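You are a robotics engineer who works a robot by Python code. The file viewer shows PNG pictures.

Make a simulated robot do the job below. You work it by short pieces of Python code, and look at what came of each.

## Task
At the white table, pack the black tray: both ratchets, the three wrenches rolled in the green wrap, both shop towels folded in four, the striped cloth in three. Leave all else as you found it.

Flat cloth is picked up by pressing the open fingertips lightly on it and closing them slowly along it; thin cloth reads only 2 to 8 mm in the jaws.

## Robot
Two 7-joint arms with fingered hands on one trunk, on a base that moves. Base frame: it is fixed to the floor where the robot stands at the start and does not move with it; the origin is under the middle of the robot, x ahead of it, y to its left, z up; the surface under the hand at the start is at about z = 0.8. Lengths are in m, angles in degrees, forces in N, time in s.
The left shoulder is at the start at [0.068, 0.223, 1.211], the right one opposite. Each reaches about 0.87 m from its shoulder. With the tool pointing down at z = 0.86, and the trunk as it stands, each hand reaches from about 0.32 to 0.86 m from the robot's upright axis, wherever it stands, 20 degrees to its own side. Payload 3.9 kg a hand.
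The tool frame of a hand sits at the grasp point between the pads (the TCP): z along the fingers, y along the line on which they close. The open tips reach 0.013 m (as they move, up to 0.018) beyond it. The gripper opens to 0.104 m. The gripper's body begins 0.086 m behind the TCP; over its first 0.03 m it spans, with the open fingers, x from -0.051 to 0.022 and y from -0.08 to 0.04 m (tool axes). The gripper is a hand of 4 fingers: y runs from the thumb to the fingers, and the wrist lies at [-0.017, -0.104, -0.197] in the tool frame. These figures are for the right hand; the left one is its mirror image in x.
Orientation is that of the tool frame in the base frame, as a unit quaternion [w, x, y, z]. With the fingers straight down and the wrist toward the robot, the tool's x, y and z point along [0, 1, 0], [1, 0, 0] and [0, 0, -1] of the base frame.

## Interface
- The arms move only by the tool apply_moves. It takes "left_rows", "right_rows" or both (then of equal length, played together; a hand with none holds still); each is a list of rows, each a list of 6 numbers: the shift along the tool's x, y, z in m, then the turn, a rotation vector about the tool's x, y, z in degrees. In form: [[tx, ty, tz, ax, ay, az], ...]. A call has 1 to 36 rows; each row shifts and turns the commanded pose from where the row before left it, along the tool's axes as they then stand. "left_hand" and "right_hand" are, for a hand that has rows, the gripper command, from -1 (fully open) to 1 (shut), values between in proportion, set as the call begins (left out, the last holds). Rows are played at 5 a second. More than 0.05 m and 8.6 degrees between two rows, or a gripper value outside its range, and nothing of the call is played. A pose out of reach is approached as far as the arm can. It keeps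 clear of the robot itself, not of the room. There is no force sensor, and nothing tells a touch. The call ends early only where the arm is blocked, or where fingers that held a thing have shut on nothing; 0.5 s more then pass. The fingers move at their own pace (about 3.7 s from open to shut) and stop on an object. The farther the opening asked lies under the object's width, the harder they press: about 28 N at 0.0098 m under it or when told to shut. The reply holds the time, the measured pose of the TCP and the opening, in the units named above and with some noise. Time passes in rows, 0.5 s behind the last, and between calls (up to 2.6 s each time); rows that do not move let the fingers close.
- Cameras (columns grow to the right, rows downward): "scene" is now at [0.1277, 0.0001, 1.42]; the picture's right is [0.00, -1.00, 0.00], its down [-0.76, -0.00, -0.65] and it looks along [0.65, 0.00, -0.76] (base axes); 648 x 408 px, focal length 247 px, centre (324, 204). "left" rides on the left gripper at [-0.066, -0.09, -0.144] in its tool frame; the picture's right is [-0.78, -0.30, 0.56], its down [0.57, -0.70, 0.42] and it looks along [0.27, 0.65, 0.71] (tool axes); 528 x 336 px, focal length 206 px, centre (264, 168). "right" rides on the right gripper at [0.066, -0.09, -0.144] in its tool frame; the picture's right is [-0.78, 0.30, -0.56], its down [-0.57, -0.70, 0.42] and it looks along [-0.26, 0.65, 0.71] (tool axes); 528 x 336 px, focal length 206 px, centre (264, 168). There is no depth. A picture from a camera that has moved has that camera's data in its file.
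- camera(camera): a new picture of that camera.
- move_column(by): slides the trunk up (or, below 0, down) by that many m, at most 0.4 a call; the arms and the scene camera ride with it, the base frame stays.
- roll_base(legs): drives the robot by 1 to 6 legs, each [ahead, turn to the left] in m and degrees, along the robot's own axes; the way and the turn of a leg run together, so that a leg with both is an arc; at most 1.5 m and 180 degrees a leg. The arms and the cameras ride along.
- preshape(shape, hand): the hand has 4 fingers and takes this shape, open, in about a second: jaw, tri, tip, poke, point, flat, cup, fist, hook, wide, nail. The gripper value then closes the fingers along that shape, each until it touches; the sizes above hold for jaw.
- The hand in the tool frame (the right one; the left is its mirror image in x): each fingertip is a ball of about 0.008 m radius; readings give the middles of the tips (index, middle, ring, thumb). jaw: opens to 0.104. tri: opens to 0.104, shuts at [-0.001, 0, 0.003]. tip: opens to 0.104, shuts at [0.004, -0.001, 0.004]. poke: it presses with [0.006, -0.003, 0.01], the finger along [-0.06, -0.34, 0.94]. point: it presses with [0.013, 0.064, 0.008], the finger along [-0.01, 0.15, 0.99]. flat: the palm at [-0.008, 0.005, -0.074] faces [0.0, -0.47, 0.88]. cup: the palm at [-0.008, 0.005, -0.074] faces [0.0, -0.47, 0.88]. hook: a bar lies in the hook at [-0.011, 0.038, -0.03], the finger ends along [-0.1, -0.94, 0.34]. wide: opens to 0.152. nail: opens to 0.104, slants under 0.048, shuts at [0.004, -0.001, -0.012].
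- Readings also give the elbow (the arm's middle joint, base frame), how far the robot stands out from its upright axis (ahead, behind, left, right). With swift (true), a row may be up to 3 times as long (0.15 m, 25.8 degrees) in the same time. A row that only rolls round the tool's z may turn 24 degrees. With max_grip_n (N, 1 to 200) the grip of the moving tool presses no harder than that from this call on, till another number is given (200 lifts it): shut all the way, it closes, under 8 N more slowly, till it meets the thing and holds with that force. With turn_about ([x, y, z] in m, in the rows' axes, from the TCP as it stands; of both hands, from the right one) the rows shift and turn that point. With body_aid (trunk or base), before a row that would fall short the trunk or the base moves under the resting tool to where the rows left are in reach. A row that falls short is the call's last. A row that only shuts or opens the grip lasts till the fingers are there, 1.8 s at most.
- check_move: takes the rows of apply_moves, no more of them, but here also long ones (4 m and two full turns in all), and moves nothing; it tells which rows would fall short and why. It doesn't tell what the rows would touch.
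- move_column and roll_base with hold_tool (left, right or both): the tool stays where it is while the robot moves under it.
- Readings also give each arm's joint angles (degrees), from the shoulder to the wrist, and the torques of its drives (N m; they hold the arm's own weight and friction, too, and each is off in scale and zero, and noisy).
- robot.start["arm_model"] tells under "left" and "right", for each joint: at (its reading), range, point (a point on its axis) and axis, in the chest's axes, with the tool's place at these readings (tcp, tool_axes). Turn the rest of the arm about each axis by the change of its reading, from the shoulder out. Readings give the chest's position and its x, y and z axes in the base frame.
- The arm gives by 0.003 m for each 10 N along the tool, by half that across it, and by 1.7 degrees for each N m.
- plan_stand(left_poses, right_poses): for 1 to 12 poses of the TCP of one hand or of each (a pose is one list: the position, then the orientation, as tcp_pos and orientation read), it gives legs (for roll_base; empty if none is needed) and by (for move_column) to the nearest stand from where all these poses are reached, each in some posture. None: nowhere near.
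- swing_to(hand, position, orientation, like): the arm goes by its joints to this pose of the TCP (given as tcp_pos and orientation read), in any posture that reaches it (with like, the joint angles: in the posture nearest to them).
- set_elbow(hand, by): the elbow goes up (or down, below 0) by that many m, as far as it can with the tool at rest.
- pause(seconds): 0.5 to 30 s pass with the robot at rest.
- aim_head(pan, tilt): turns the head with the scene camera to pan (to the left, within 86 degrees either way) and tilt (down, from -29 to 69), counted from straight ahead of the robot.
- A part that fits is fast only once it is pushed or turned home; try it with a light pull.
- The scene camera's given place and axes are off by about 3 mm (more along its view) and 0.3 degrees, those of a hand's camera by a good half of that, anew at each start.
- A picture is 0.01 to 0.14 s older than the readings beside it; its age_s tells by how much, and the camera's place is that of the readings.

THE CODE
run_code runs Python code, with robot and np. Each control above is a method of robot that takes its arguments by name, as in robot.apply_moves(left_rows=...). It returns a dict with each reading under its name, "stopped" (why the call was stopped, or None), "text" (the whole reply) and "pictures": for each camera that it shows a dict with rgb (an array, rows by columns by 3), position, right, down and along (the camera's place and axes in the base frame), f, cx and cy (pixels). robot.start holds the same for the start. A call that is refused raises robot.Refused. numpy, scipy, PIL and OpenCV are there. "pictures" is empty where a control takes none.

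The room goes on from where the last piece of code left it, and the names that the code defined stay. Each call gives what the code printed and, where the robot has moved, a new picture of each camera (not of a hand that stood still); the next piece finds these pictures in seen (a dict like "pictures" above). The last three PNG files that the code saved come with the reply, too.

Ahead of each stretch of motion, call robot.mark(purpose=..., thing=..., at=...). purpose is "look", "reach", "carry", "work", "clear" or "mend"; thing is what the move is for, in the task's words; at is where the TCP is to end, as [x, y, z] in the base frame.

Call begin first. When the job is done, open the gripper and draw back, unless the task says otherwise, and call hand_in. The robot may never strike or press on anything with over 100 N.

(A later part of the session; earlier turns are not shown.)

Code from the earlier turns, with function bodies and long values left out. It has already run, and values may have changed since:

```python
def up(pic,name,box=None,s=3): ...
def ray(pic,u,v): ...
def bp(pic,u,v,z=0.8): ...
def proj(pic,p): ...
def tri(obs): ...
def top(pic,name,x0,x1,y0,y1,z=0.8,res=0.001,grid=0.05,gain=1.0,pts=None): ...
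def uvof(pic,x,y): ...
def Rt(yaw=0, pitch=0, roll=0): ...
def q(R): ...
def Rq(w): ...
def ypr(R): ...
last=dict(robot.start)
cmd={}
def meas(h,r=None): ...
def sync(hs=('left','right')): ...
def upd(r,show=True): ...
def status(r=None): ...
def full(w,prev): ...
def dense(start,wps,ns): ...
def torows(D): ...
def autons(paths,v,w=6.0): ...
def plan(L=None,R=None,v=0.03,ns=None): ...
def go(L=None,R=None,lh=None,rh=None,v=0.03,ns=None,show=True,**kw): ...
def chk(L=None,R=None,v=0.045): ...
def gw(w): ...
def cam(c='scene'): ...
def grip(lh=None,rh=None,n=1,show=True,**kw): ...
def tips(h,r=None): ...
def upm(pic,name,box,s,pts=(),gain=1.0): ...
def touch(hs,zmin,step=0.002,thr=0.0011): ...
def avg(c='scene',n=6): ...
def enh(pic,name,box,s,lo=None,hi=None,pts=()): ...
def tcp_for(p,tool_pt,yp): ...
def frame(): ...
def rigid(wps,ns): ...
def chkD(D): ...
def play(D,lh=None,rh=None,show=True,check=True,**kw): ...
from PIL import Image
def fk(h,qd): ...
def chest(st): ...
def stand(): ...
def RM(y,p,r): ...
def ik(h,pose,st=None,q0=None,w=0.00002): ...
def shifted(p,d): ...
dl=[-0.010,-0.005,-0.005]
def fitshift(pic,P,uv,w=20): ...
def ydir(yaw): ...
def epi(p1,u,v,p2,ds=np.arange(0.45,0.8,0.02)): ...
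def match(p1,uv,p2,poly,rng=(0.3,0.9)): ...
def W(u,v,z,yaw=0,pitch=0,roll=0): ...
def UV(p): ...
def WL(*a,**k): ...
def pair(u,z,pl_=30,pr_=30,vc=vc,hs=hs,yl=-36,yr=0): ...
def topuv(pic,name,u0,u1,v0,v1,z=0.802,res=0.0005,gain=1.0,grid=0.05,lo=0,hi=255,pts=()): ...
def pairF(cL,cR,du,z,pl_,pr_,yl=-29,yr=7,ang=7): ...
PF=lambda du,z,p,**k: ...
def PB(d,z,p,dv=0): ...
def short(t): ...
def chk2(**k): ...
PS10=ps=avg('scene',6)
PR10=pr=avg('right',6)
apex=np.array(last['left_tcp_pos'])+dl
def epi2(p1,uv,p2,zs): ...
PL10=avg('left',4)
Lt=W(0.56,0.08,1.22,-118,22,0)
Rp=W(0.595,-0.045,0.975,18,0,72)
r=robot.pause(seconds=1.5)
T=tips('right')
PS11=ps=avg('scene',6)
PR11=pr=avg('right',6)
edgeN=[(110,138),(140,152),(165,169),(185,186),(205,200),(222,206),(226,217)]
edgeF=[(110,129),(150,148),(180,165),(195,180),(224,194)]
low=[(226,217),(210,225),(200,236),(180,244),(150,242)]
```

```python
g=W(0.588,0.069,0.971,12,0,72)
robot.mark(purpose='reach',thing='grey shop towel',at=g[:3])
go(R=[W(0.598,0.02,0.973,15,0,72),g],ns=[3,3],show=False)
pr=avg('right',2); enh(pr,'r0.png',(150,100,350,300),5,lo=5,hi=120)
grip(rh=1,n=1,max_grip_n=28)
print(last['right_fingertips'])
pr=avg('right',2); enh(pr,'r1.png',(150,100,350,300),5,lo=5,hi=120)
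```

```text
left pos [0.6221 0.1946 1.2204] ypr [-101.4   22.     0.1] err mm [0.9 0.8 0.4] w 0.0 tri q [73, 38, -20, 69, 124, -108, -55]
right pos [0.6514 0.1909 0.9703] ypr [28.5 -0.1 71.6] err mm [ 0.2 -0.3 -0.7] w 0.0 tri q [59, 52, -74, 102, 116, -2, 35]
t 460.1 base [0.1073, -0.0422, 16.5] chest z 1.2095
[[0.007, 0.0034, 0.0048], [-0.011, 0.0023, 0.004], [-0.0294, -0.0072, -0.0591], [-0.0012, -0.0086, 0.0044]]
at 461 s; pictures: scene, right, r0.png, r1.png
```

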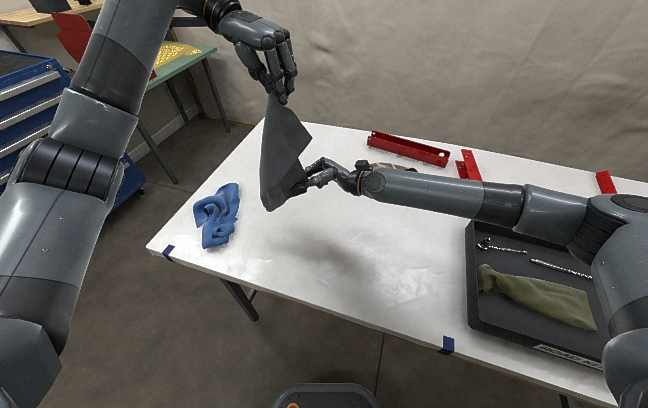

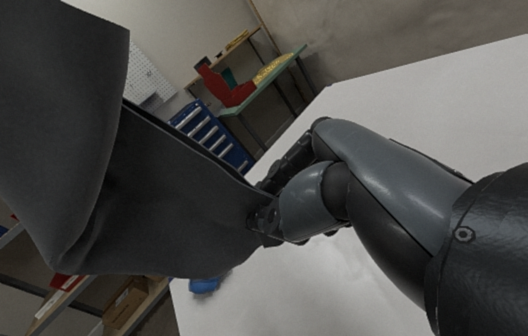

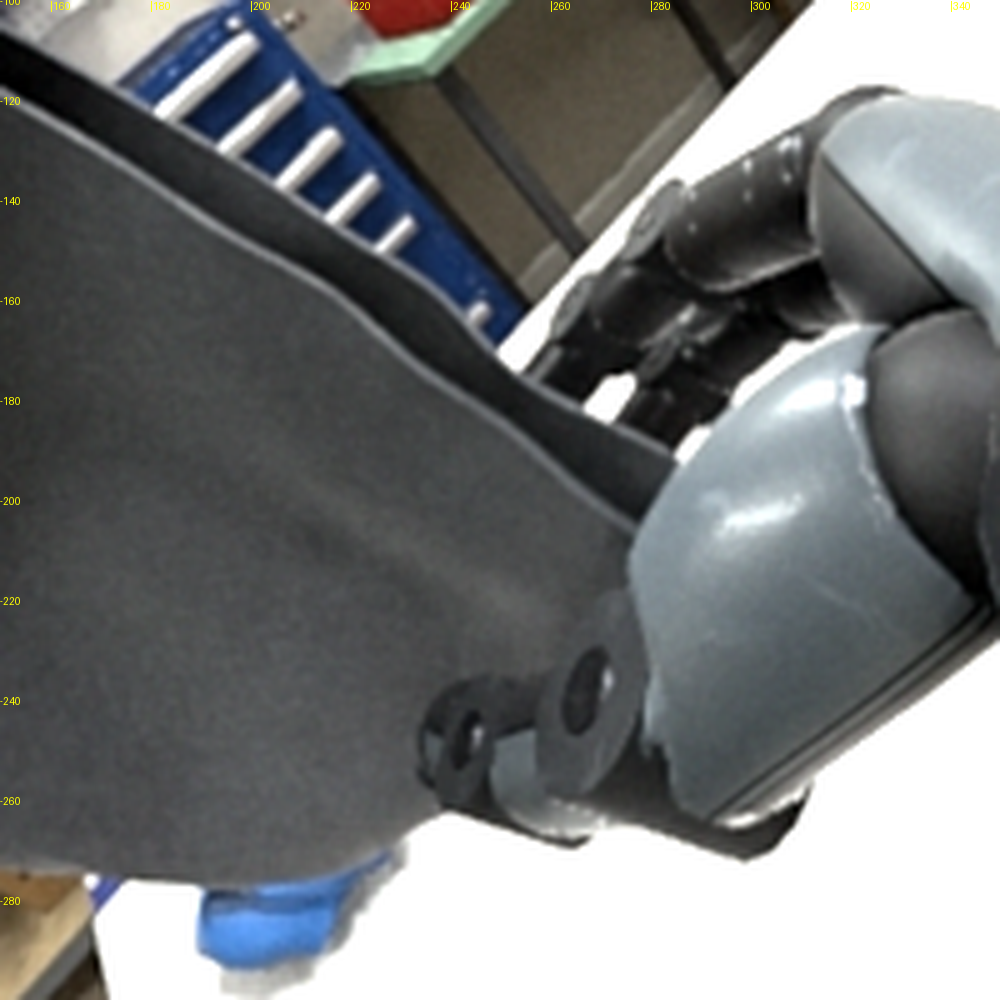

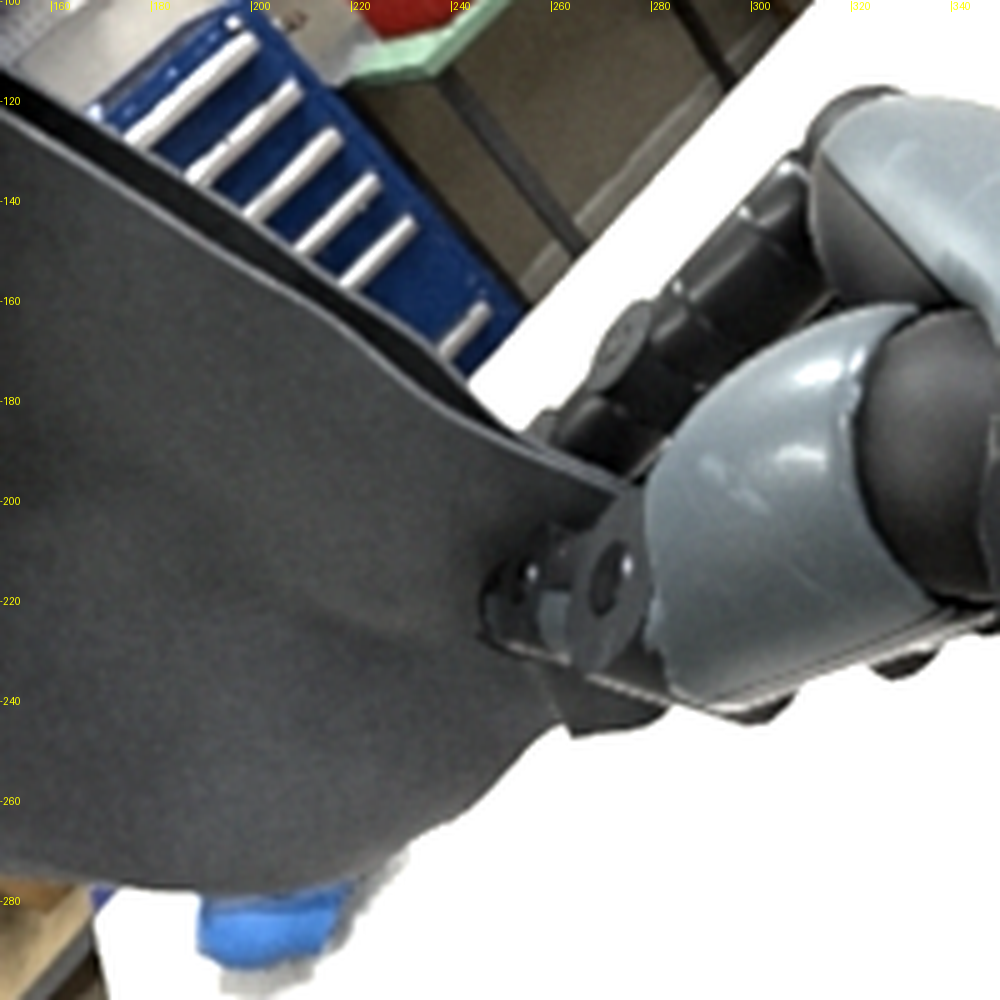

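```python
Ls=[];Rs=[]
for t,lo,ro in [(0.33,[-122,18,0],[12,3,52]),(0.66,[-126,14,0],[12,8,28]),(1.0,[-128,10,0],[12,15,0])]:
    mid=np.array([0.57,0.073,1.092])*(1-t)+np.array([0.57,0.03,1.02])*t
    a=np.radians(81*(1-t)); hd=np.array([-0.9,0.3,0])*(1-t)**2+np.array([-0.21,0.98,0])*t; hd/=np.linalg.norm(hd)
    sep=0.243*(np.cos(a)*hd+np.array([0,0,np.sin(a)]))
    Ls.append(WL(*(mid+sep/2),*lo)); Rs.append(W(*(mid-sep/2),*ro))
print(chk2(L=Ls,R=Rs))
robot.mark(purpose='work',thing='grey shop towel',at=Rs[-1][:3])
go(L=Ls,R=Rs,ns=[5,5,5])
r=robot.pause(seconds=0.5); upd(r,False)
ps=avg('scene',4); enh(ps,'s1.png',(220,130,420,270),5,lo=10,hi=180)
pl=avg('left',3); enh(pl,'l1.png',(200,100,528,336),3,lo=10,hi=170)
pr=avg('right',3); enh(pr,'r1.png',(0,0,330,336),3,lo=5,hi=130)
```

```text
every row is in reach
left pos [0.5984 0.2576 1.0263] ypr [-111.8   10.4    0.4] err mm [ 2.5 -2.7  1.3] w 0.0 tri q [61, 46, -37, 76, 118, -106, -81]
right pos [0.7009 0.0447 1.0201] ypr [28.5 15.1  0. ] err mm [-2.3  2.7  0.1] w 0.0 tri q [61, 67, -71, 126, 27, -61, 78]
t 464.6 base [0.1073, -0.0422, 16.5] chest z 1.2096
at 466 s; pictures: scene, right, left, s1.png, l1.png, r1.png
```

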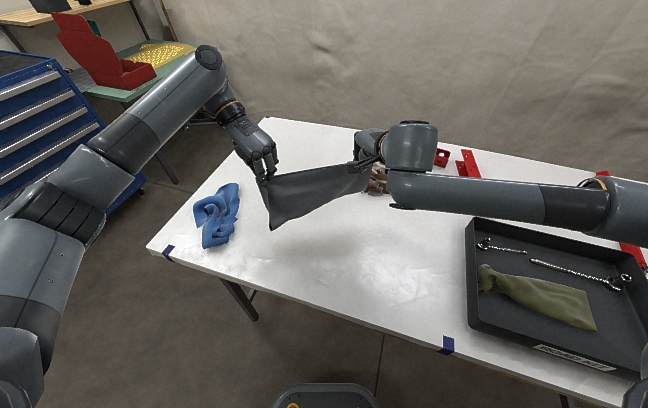

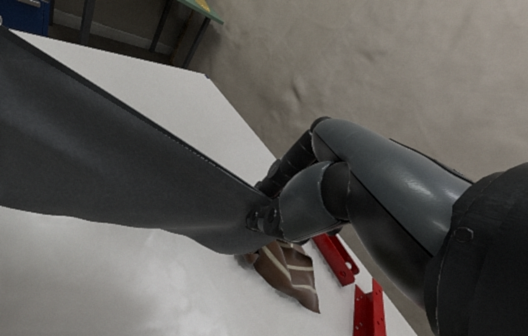

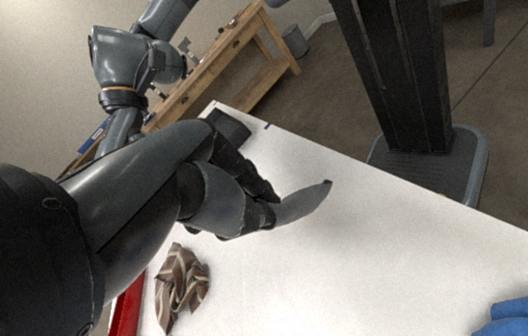

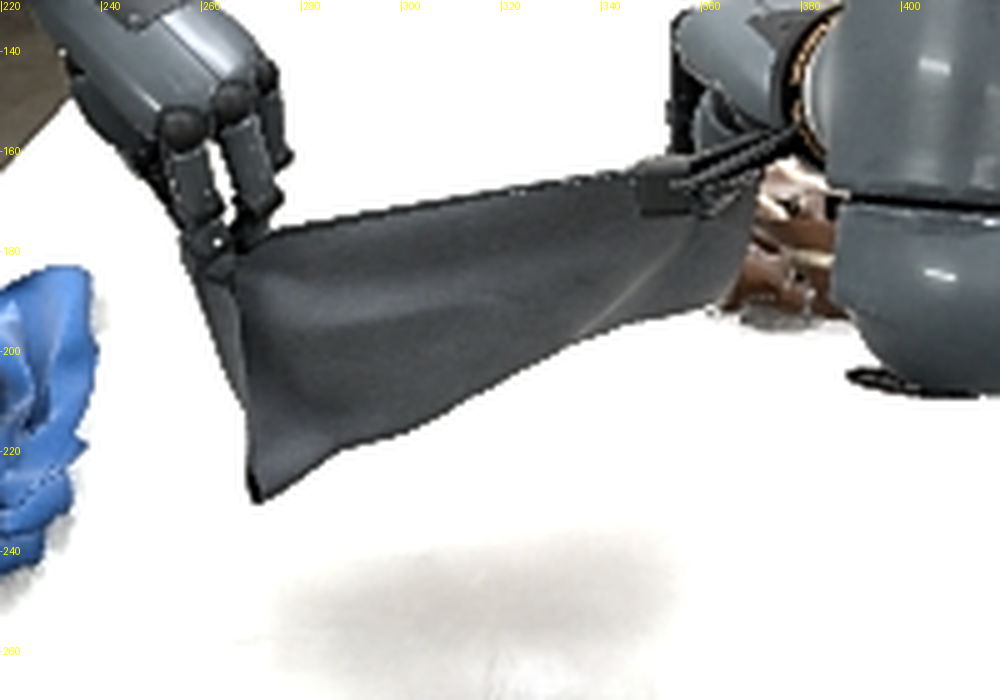

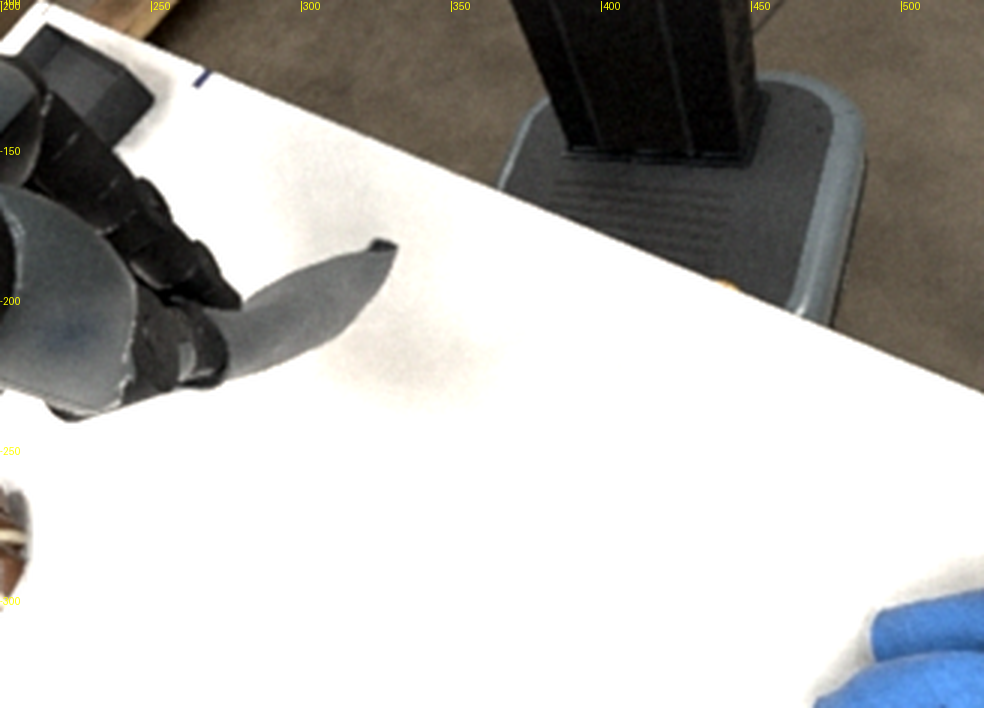

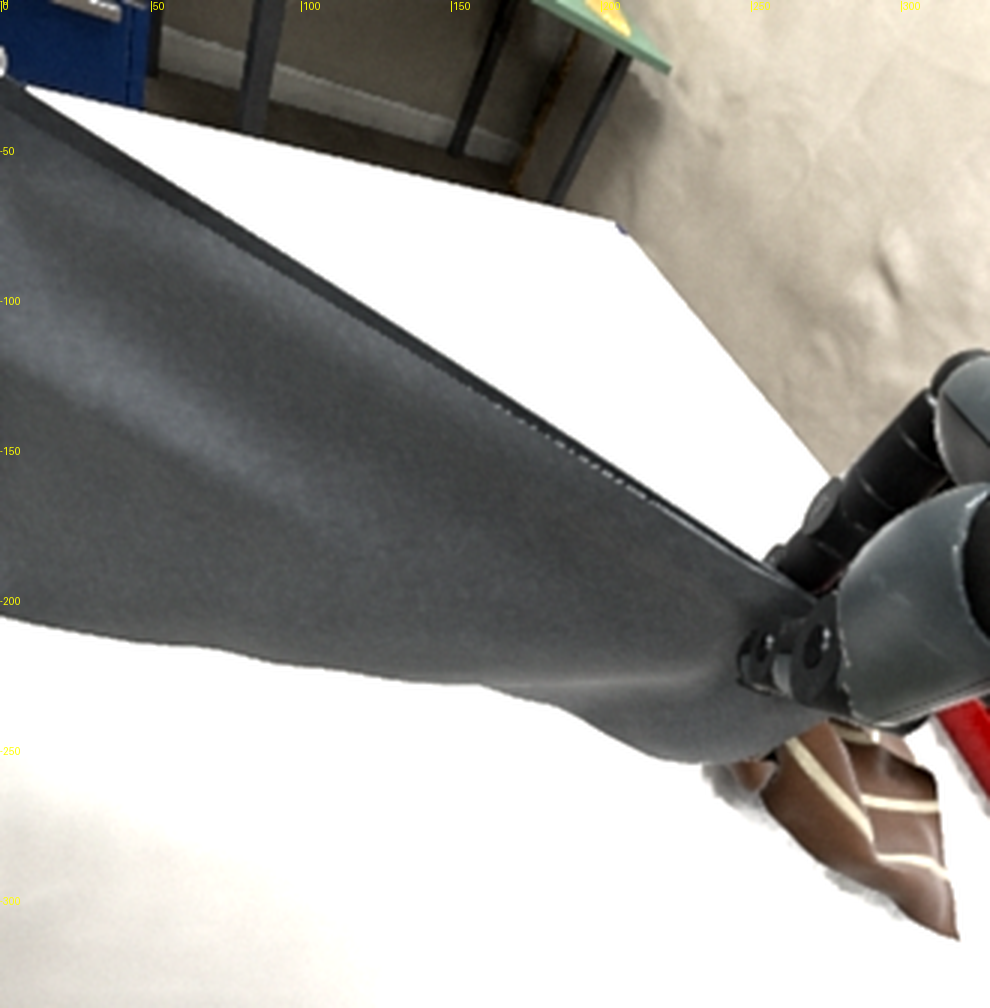

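```python
def line(c,ang,s,z,lo,ro,hs=0.1195):
    n=np.array([np.cos(np.radians(ang)),np.sin(np.radians(ang))]); ev=np.array([-n[1],n[0]]); m=np.array(c)+s*n
    return WL(*(m+hs*ev),z,*lo),W(*(m-hs*ev),z,*ro)
C=(0.55,0.035)
way=[line(C,35,-0.06,0.99,[-128,8,0],[35,12,0]),line(C,52,-0.115,0.945,[-125,5,0],[52,8,0]),line(C,52,-0.06,0.90,[-125,5,0],[52,4,0]),line(C,52,0.005,0.855,[-125,5,0],[52,0,0]),line(C,52,0.055,0.826,[-125,5,0],[52,-6,0])]
print(chk2(L=[w[0] for w in way],R=[w[1] for w in way]))
robot.mark(purpose='work',thing='grey shop towel',at=way[-1][1][:3])
go(L=[w[0] for w in way],R=[w[1] for w in way],ns=[4,4,3,3,3])
ps=avg('scene',4); topuv(ps,'t.png',0.35,0.78,-0.2,0.26,hi=200)
pl=avg('left',3); enh(pl,'l1.png',(200,60,528,336),3,lo=10,hi=170)
pr=avg('right',3); enh(pr,'r1.png',(0,0,330,336),3,lo=5,hi=130)
```

```text
every row is in reach
left pos [0.544  0.2487 0.832 ] ypr [-108.7    5.     0.2] err mm [1.6 1.  1. ] w 0.0 tri q [43, 48, -48, 88, 106, -86, -89]
right pos [0.7551 0.1548 0.8246] ypr [68.5 -6.   0.2] err mm [-0.7 -0.3 -1.4] w 0.0 tri q [74, 28, -88, 64, 87, -38, -1]
t 469.7 base [0.1073, -0.0422, 16.5] chest z 1.2086
at 470 s; pictures: scene, right, left, t.png, l1.png, r1.png
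```

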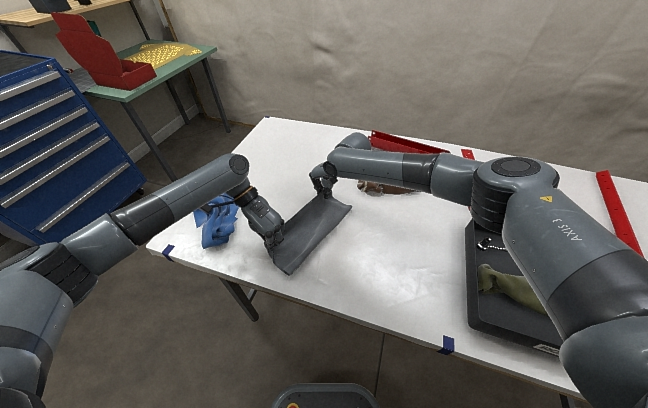

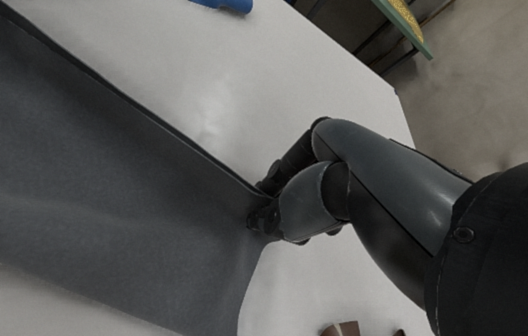

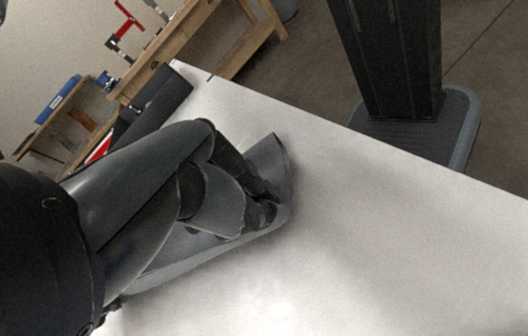

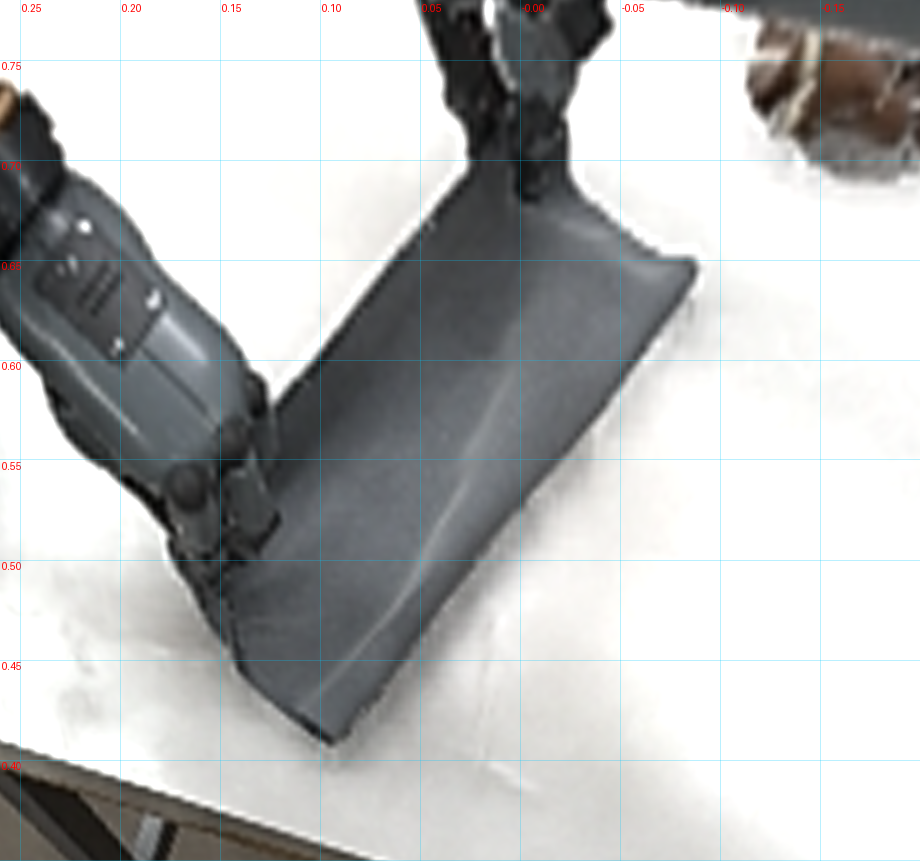

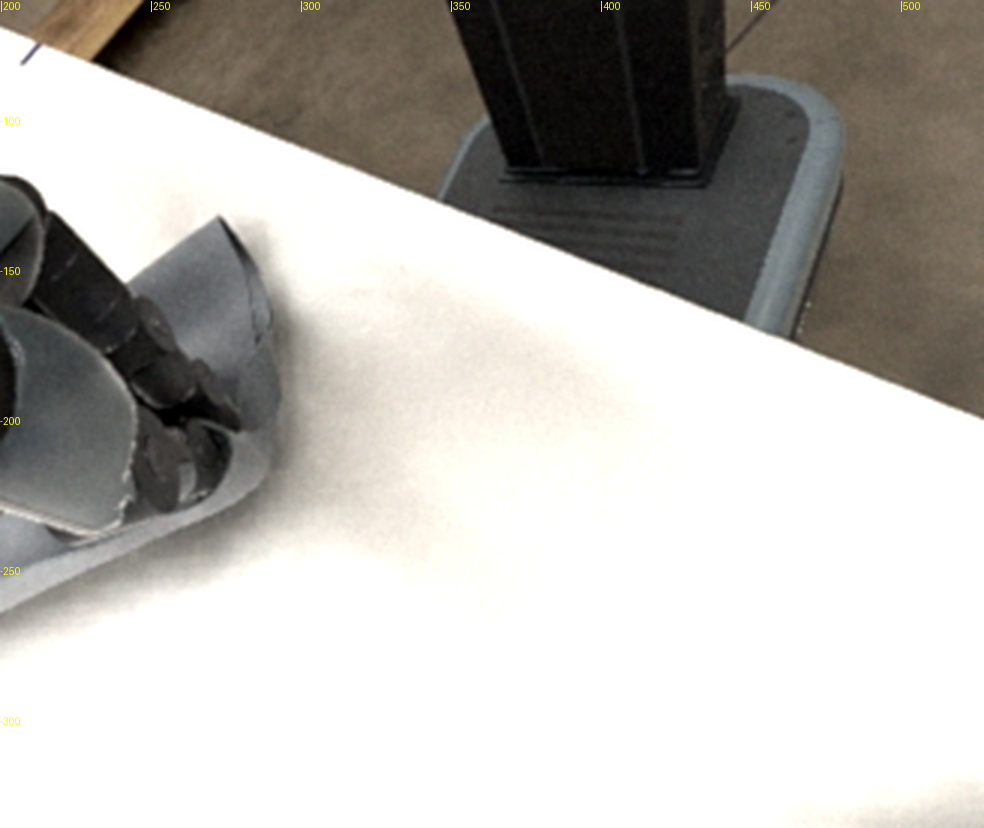

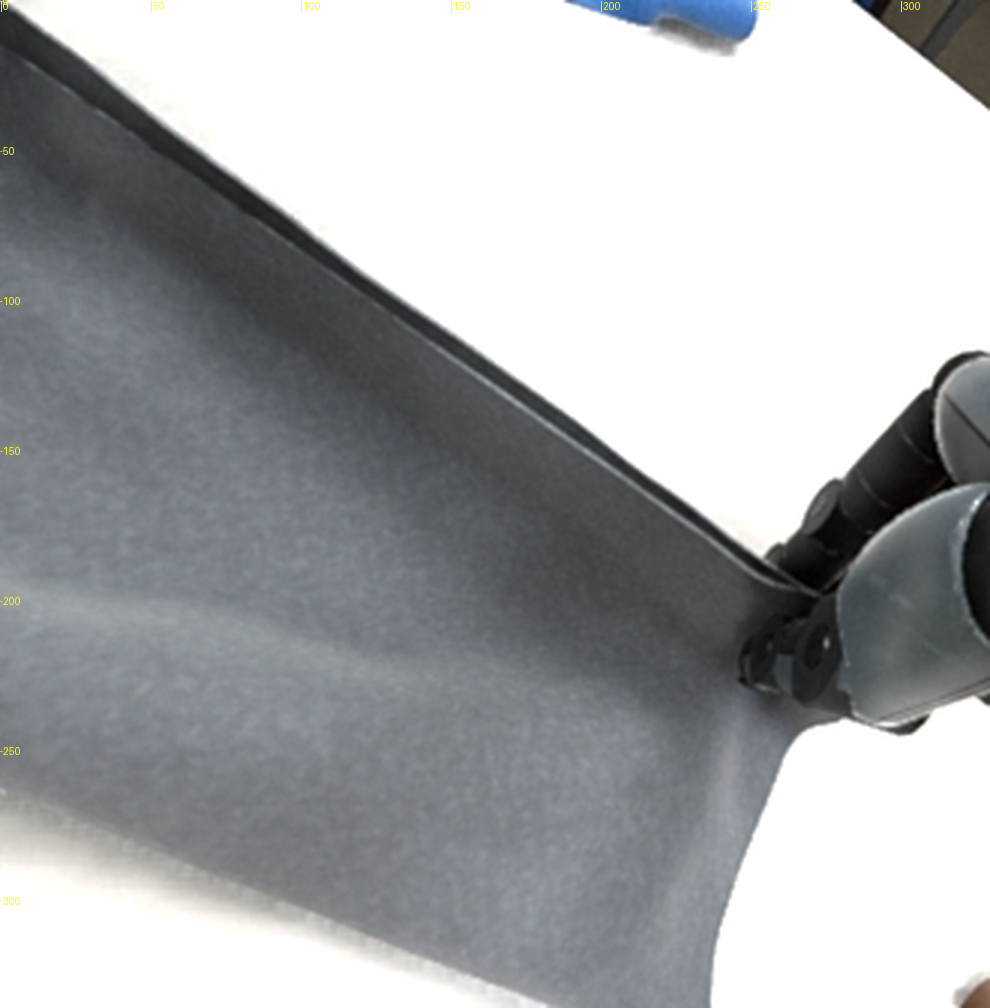

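```python
n=np.array([np.cos(np.radians(52)),np.sin(np.radians(52))]); ev=np.array([-n[1],n[0]])
a=np.array(C)+0.055*n+0.1195*ev; b=np.array(C)+0.055*n-0.1195*ev
robot.mark(purpose='clear',thing='grey shop towel',at=WL(*(a+0.05*ev+0.04*n),0.89)[:3])
go(L=[WL(*a,0.821,-125,5,0),WL(*(a+0.03*ev+0.02*n),0.819,-125,5,0),WL(*(a+0.045*ev+0.03*n),0.822,-125,5,0),WL(*(a+0.05*ev+0.04*n),0.89,-105,5,0)],R=[W(*b,0.82,52,-6,0)]*4,lh=gw(0.02),ns=[4,4,2,3],show=False)
go(R=[W(*(b+0.01*n),0.818,52,-3,0),W(*(b+0.045*n-0.005*ev),0.817,52,0,0),W(*(b+0.055*n-0.01*ev),0.88,40,0,0)],rh=gw(0.02),ns=[4,4,3])
ps=avg('scene',4); topuv(ps,'t.png',0.35,0.78,-0.2,0.26,hi=200)
pl=avg('left',3); enh(pl,'l1.png',(200,60,528,336),3,lo=10,hi=170)
pr=avg('right',3); enh(pr,'r1.png',(0,0,330,336),3,lo=5,hi=130)
```

```text
left pos [0.5115 0.3048 0.8957] ypr [-88.2   4.7   0. ] err mm [1.  1.5 0.7] w 0.0202 tri q [34, 67, -38, 104, 113, -76, -74]
right pos [0.7853 0.2021 0.8787] ypr [56.5 -0.2 -0.2] err mm [ 0.1 -0.6 -1.3] w 0.0213 tri q [80, 24, -90, 61, 80, -34, 20]
t 475.8 base [0.1073, -0.0422, 16.5] chest z 1.2087
at 476 s; pictures: scene, right, left, t.png, l1.png, r1.png
```

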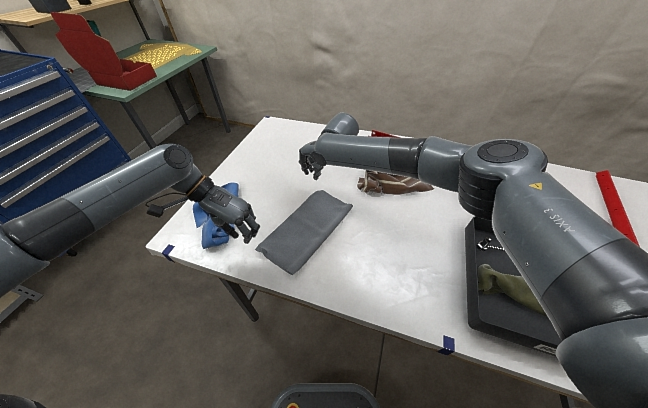

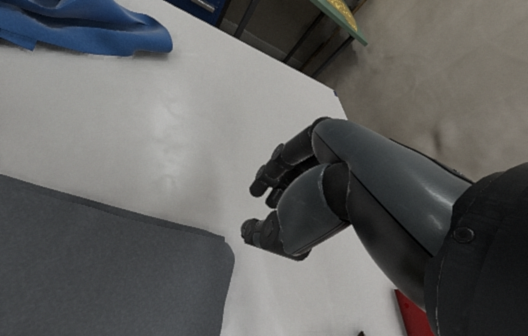

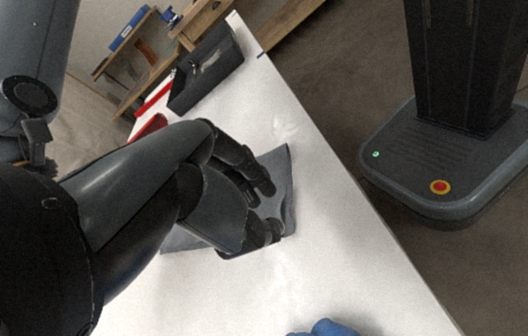

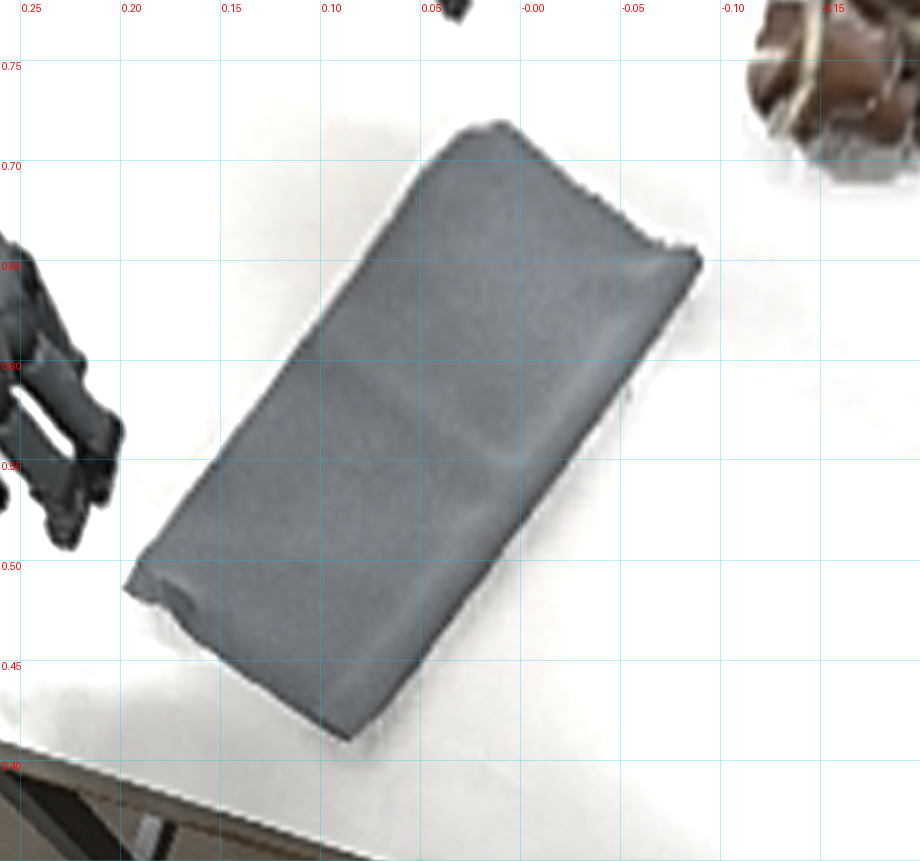

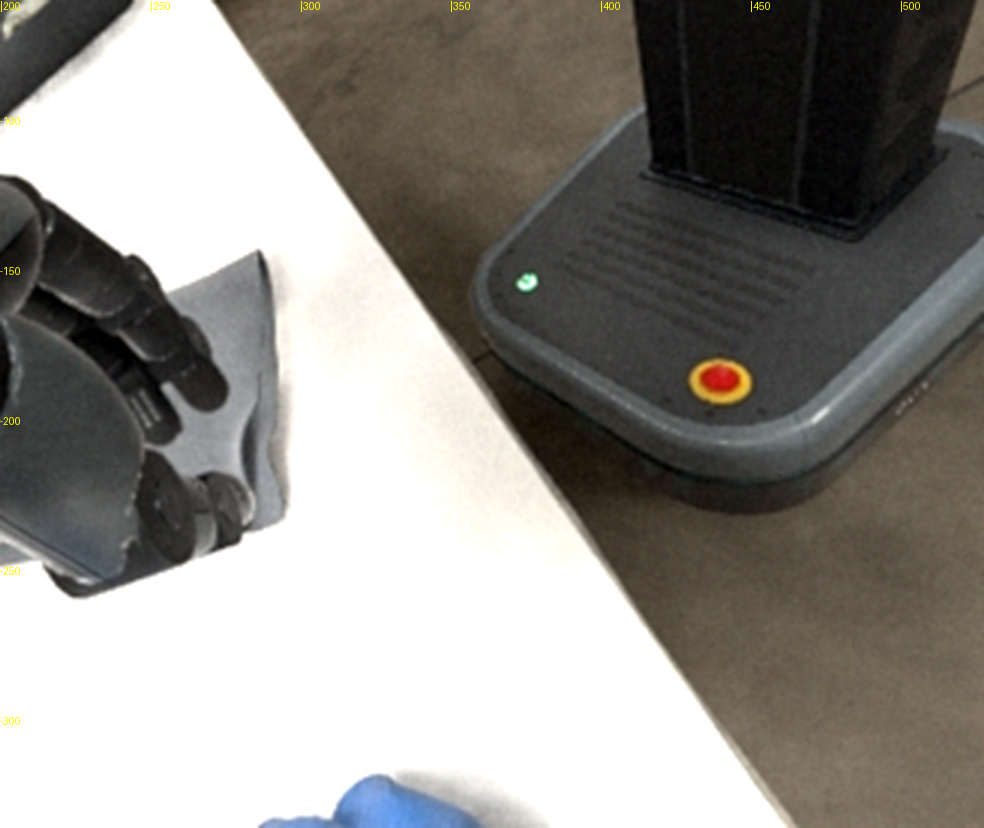

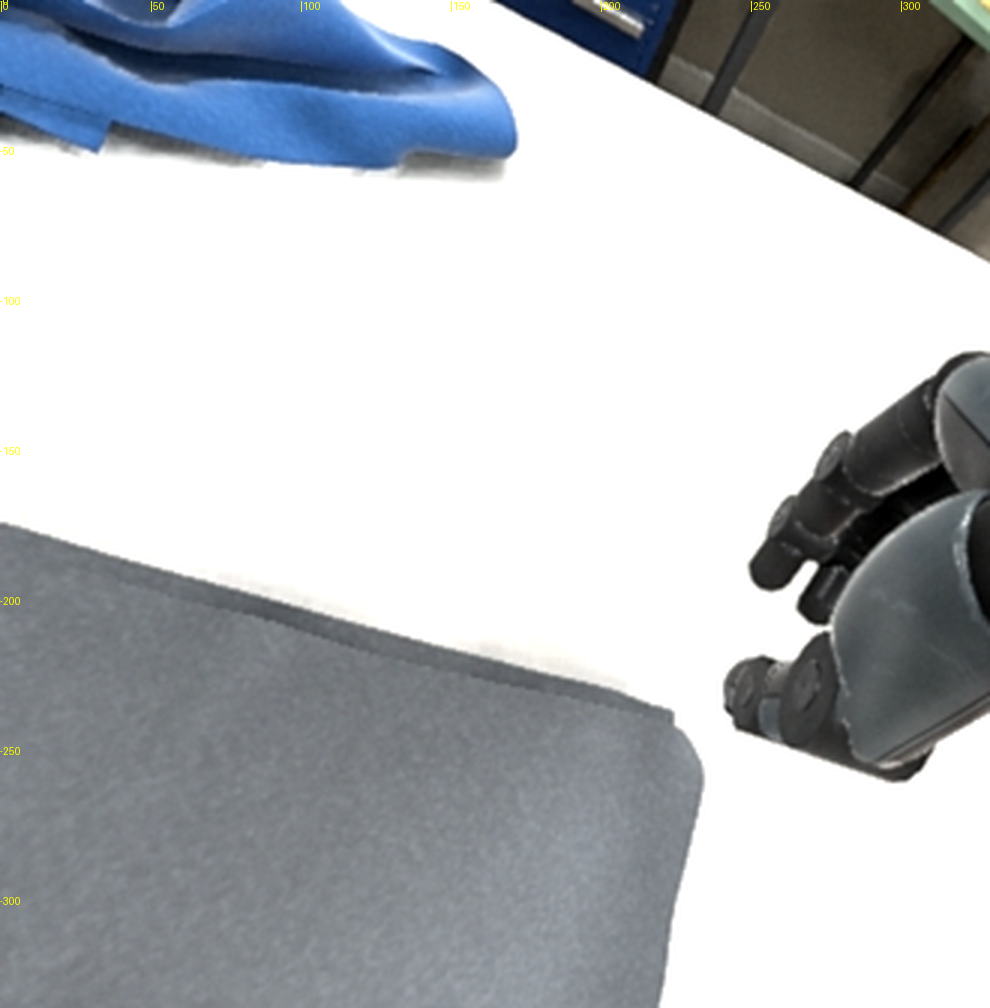

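```python
C=np.array([0.567,0.055]); n=np.array([0.593,0.805]); YA=-36.4
pL=C+0.040*n; pR=C-0.046*n
def mk(z,zl=0): return WL(*pL,z+zl,YA,3.5,-19),W(*pR,z,YA,3.5,19)
Lw=[WL(0.54,0.17,0.90,-70,4,-10),mk(0.87)[0],mk(0.825)[0]]
Rw=[W(0.61,0.02,0.90,0,2,10),mk(0.87)[1],mk(0.825)[1]]
print(chk2(L=Lw,R=Rw))
for h,p in (('left',Lw[-1]),('right',Rw[-1])):
    print(ik(h,p,q0=last[h+'_joint angles']),ik(h,p))
    R=RM(*p[3:]); sg=-1 if h=='left' else 1
    print([round(float((R@np.array(t))[2]),4) for t in ([sg*0.009,0.033,0.0044],[-sg*0.011,0.033,0.004],[0,-0.034,0.003])], UV(np.array(p[:3])+R@np.array([sg*0.066,-0.09,-0.144])))
```

```text
every row is in reach
([30, 40, -39, 93, 66, -51, 4], 0.0, [0.23, 0.39, 1.02]) ([22, 3, -3, 89, 37, -79, -19], 0.0, [0.24, 0.23, 0.95])
[0.0008, -0.0053, -0.0049] [0.5115 0.136  0.9819]
([45, 29, -80, 102, 5, -89, 130], 0.0, [0.48, -0.25, 1.03]) ([3, -12, -37, 91, -43, -73, 82], 0.0, [0.25, -0.15, 0.93])
[0.0008, -0.0053, -0.0049] [0.4689 0.0895 0.9769]
at 476 s; pictures: scene
```

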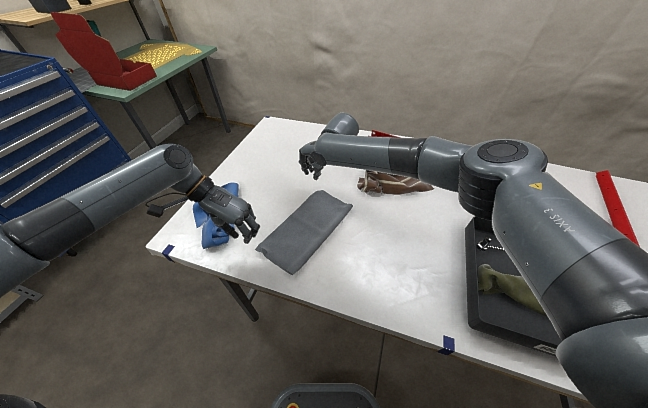

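```python
robot.mark(purpose='reach',thing='grey shop towel',at=mk(0.815)[1][:3])
Lw[-1]=mk(0.823)[0]; Rw[-1]=mk(0.823)[1]
go(L=Lw[:2],R=Rw[:2],lh=gw(0.05),rh=gw(0.05),ns=[6,6])
ps=avg('scene',3); enh(ps,'s1.png',(230,150,400,300),6,lo=10,hi=200)
pl=avg('left',3); topuv(pl,'t.png',0.38,0.76,-0.15,0.25,z=0.81,hi=200,pts=[mk(0.81)[0][:3]])
pr=avg('right',3); topuv(pr,'t2.png',0.38,0.76,-0.15,0.25,z=0.803,hi=170,pts=[mk(0.81)[1][:3]])
```

```text
left pos [0.6588 0.215  0.876 ] ypr [-20.1   3.5 -18.9] err mm [1.2 0.6 1. ] w 0.049 tri q [42, 53, -53, 99, 76, -43, 13]
right pos [0.6196 0.1274 0.8691] ypr [-20.1   3.8  18.9] err mm [ 0.2 -1.1 -0.9] w 0.0482 tri q [60, 35, -88, 110, 18, -91, 139]
t 478.6 base [0.1073, -0.0422, 16.5] chest z 1.2097
at 479 s; pictures: scene, right, left, s1.png, t.png, t2.png
```

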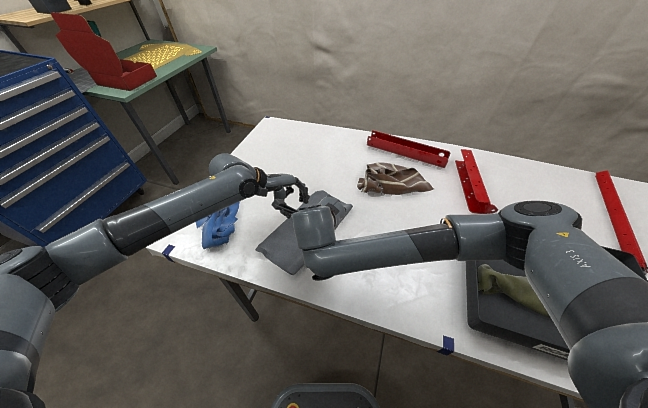

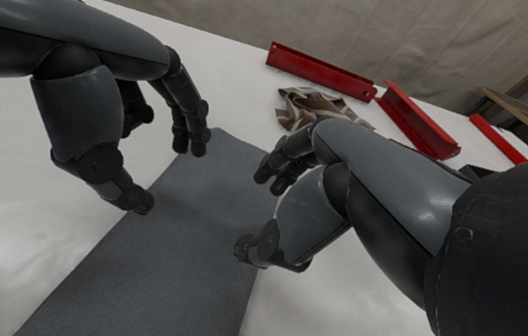

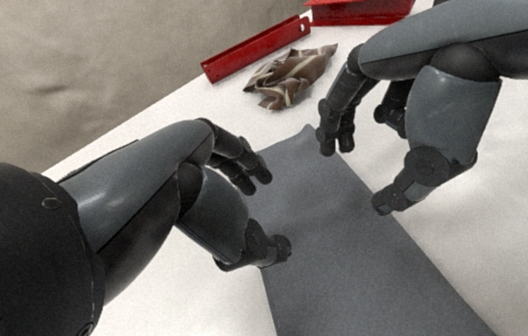

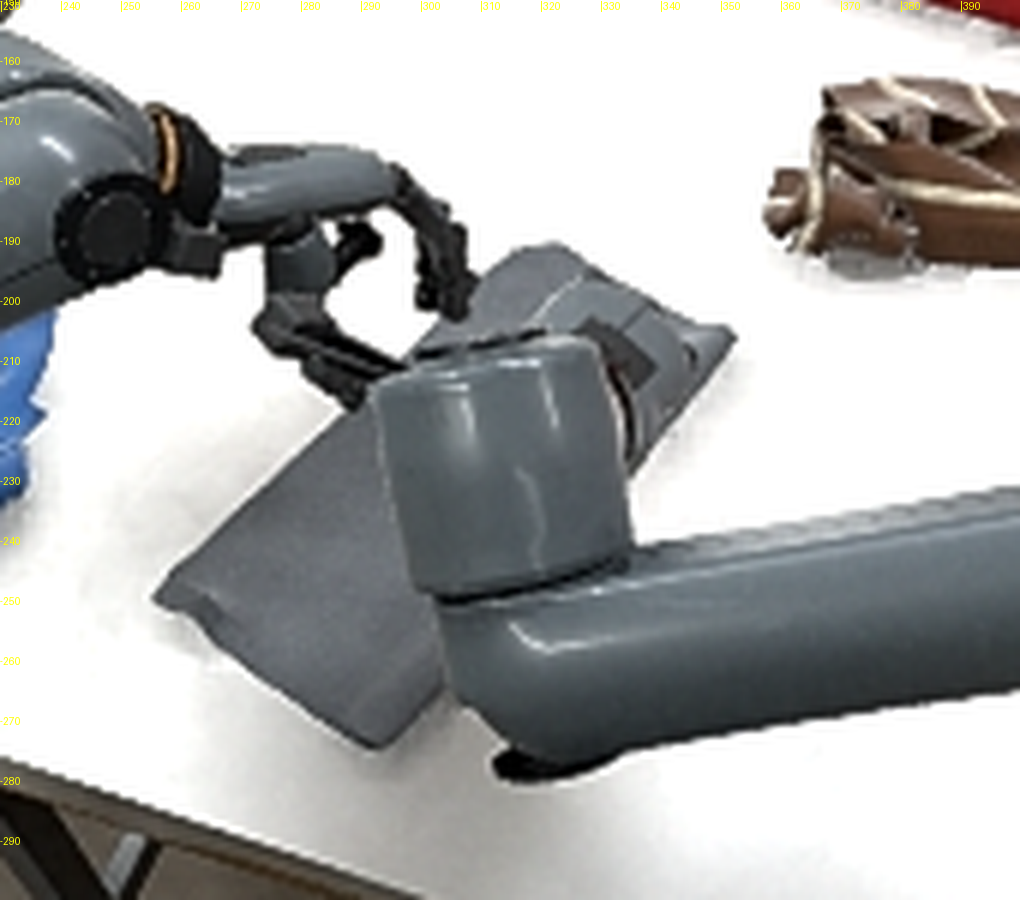

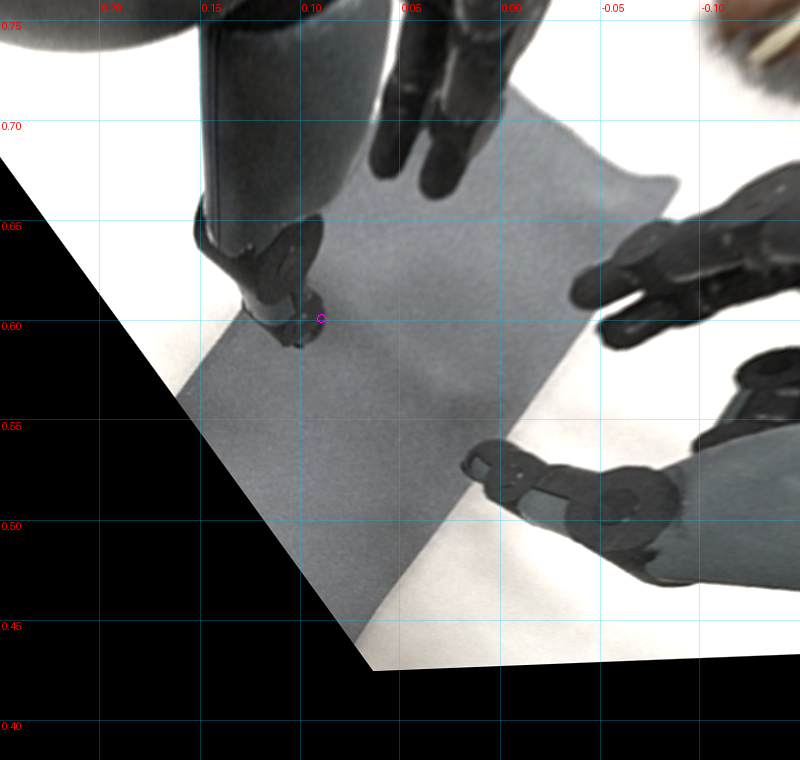

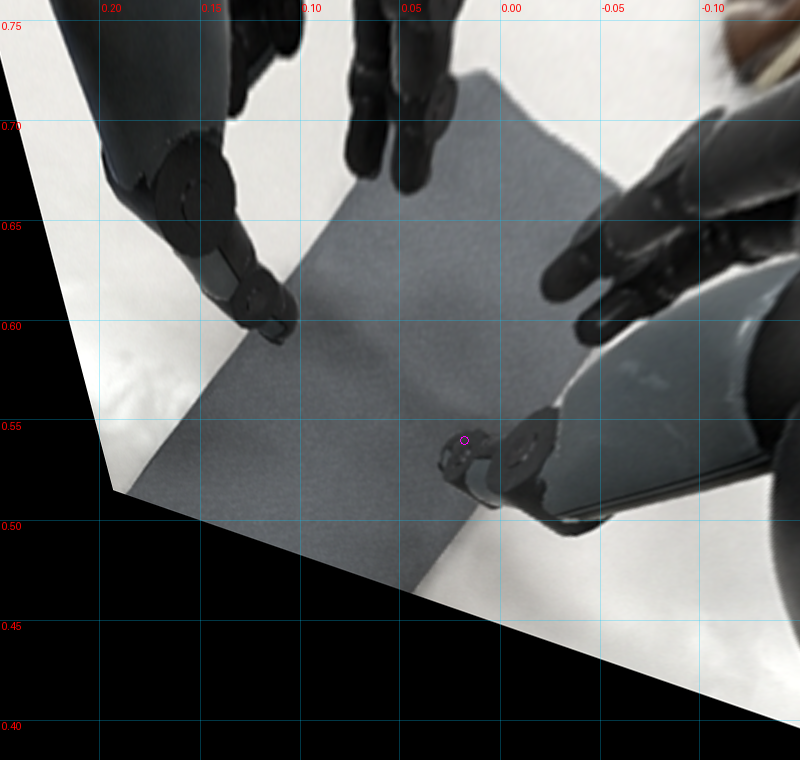

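```python
go(L=[mk(0.82)[0]],R=[mk(0.82)[1]],ns=[3],show=False)
touch(['left','right'],0.806)
zl,zr=cmd['left'][2],cmd['right'][2]; print(zl,zr)
l=list(cmd['left']); r_=list(cmd['right']); l[2]-=0.0005; r_[2]-=0.0005
robot.mark(purpose='work',thing='grey shop towel',at=r_[:3])
go(L=[l],R=[r_],lh=1,rh=1,ns=[11],max_grip_n=28)
print(last['left_fingertips'],last['right_fingertips'])
l[2]+=0.045; r_[2]+=0.045
go(L=[l],R=[r_],ns=[4])
pl=avg('left',3); enh(pl,'l1.png',(200,100,528,336),3,lo=10,hi=170)
pr=avg('right',3); enh(pr,'r1.png',(0,100,330,336),3,lo=5,hi=130)
```

```text
left cmd z 0.8230 err 0.8 mm
right cmd z 0.8180 err -0.8 mm
left cmd z 0.8210 err 2.3 mm
right cmd z 0.8160 err -0.5 mm
right cmd z 0.8140 err 0.3 mm
right cmd z 0.8120 err 2.0 mm
0.821 0.8119999999999999
left pos [0.6592 0.2146 0.8249] ypr [-20.1   4.  -18.8] err mm [1.6 0.2 4.4] w 0.0 tri q [40, 48, -55, 93, 75, -39, 8]
right pos [0.6195 0.1279 0.8144] ypr [-20.1   3.7  18.9] err mm [ 0.1 -0.6  2.9] w 0.0 tri q [57, 32, -92, 103, 14, -86, 142]
t 486.8 base [0.1073, -0.0422, 16.5] chest z 1.209
[[-0.0071, 0.0042, 0.0039], [0.0113, 0.0047, 0.0043], [0.0296, -0.0055, -0.0642], [-0.0002, -0.0109, 0.0044]] [[0.0074, 0.0025, 0.0037], [-0.0102, 0.0069, 0.002], [-0.0304, -0.0051, -0.0642], [-0.0007, -0.0098, 0.0027]]
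left pos [0.6588 0.2149 0.8658] ypr [-20.    3.7 -18.9] err mm [1.2 0.5 0.3] w 0.0 tri q [42, 52, -53, 98, 75, -43, 12]
right pos [0.6203 0.1284 0.8559] ypr [-20.    3.6  18.7] err mm [ 0.9 -0.1 -0.6] w 0.0 tri q [59, 34, -89, 108, 17, -89, 140]
t 488.1 base [0.1073, -0.0422, 16.5] chest z 1.2098
at 488 s; pictures: scene, right, left, l1.png, r1.png
```

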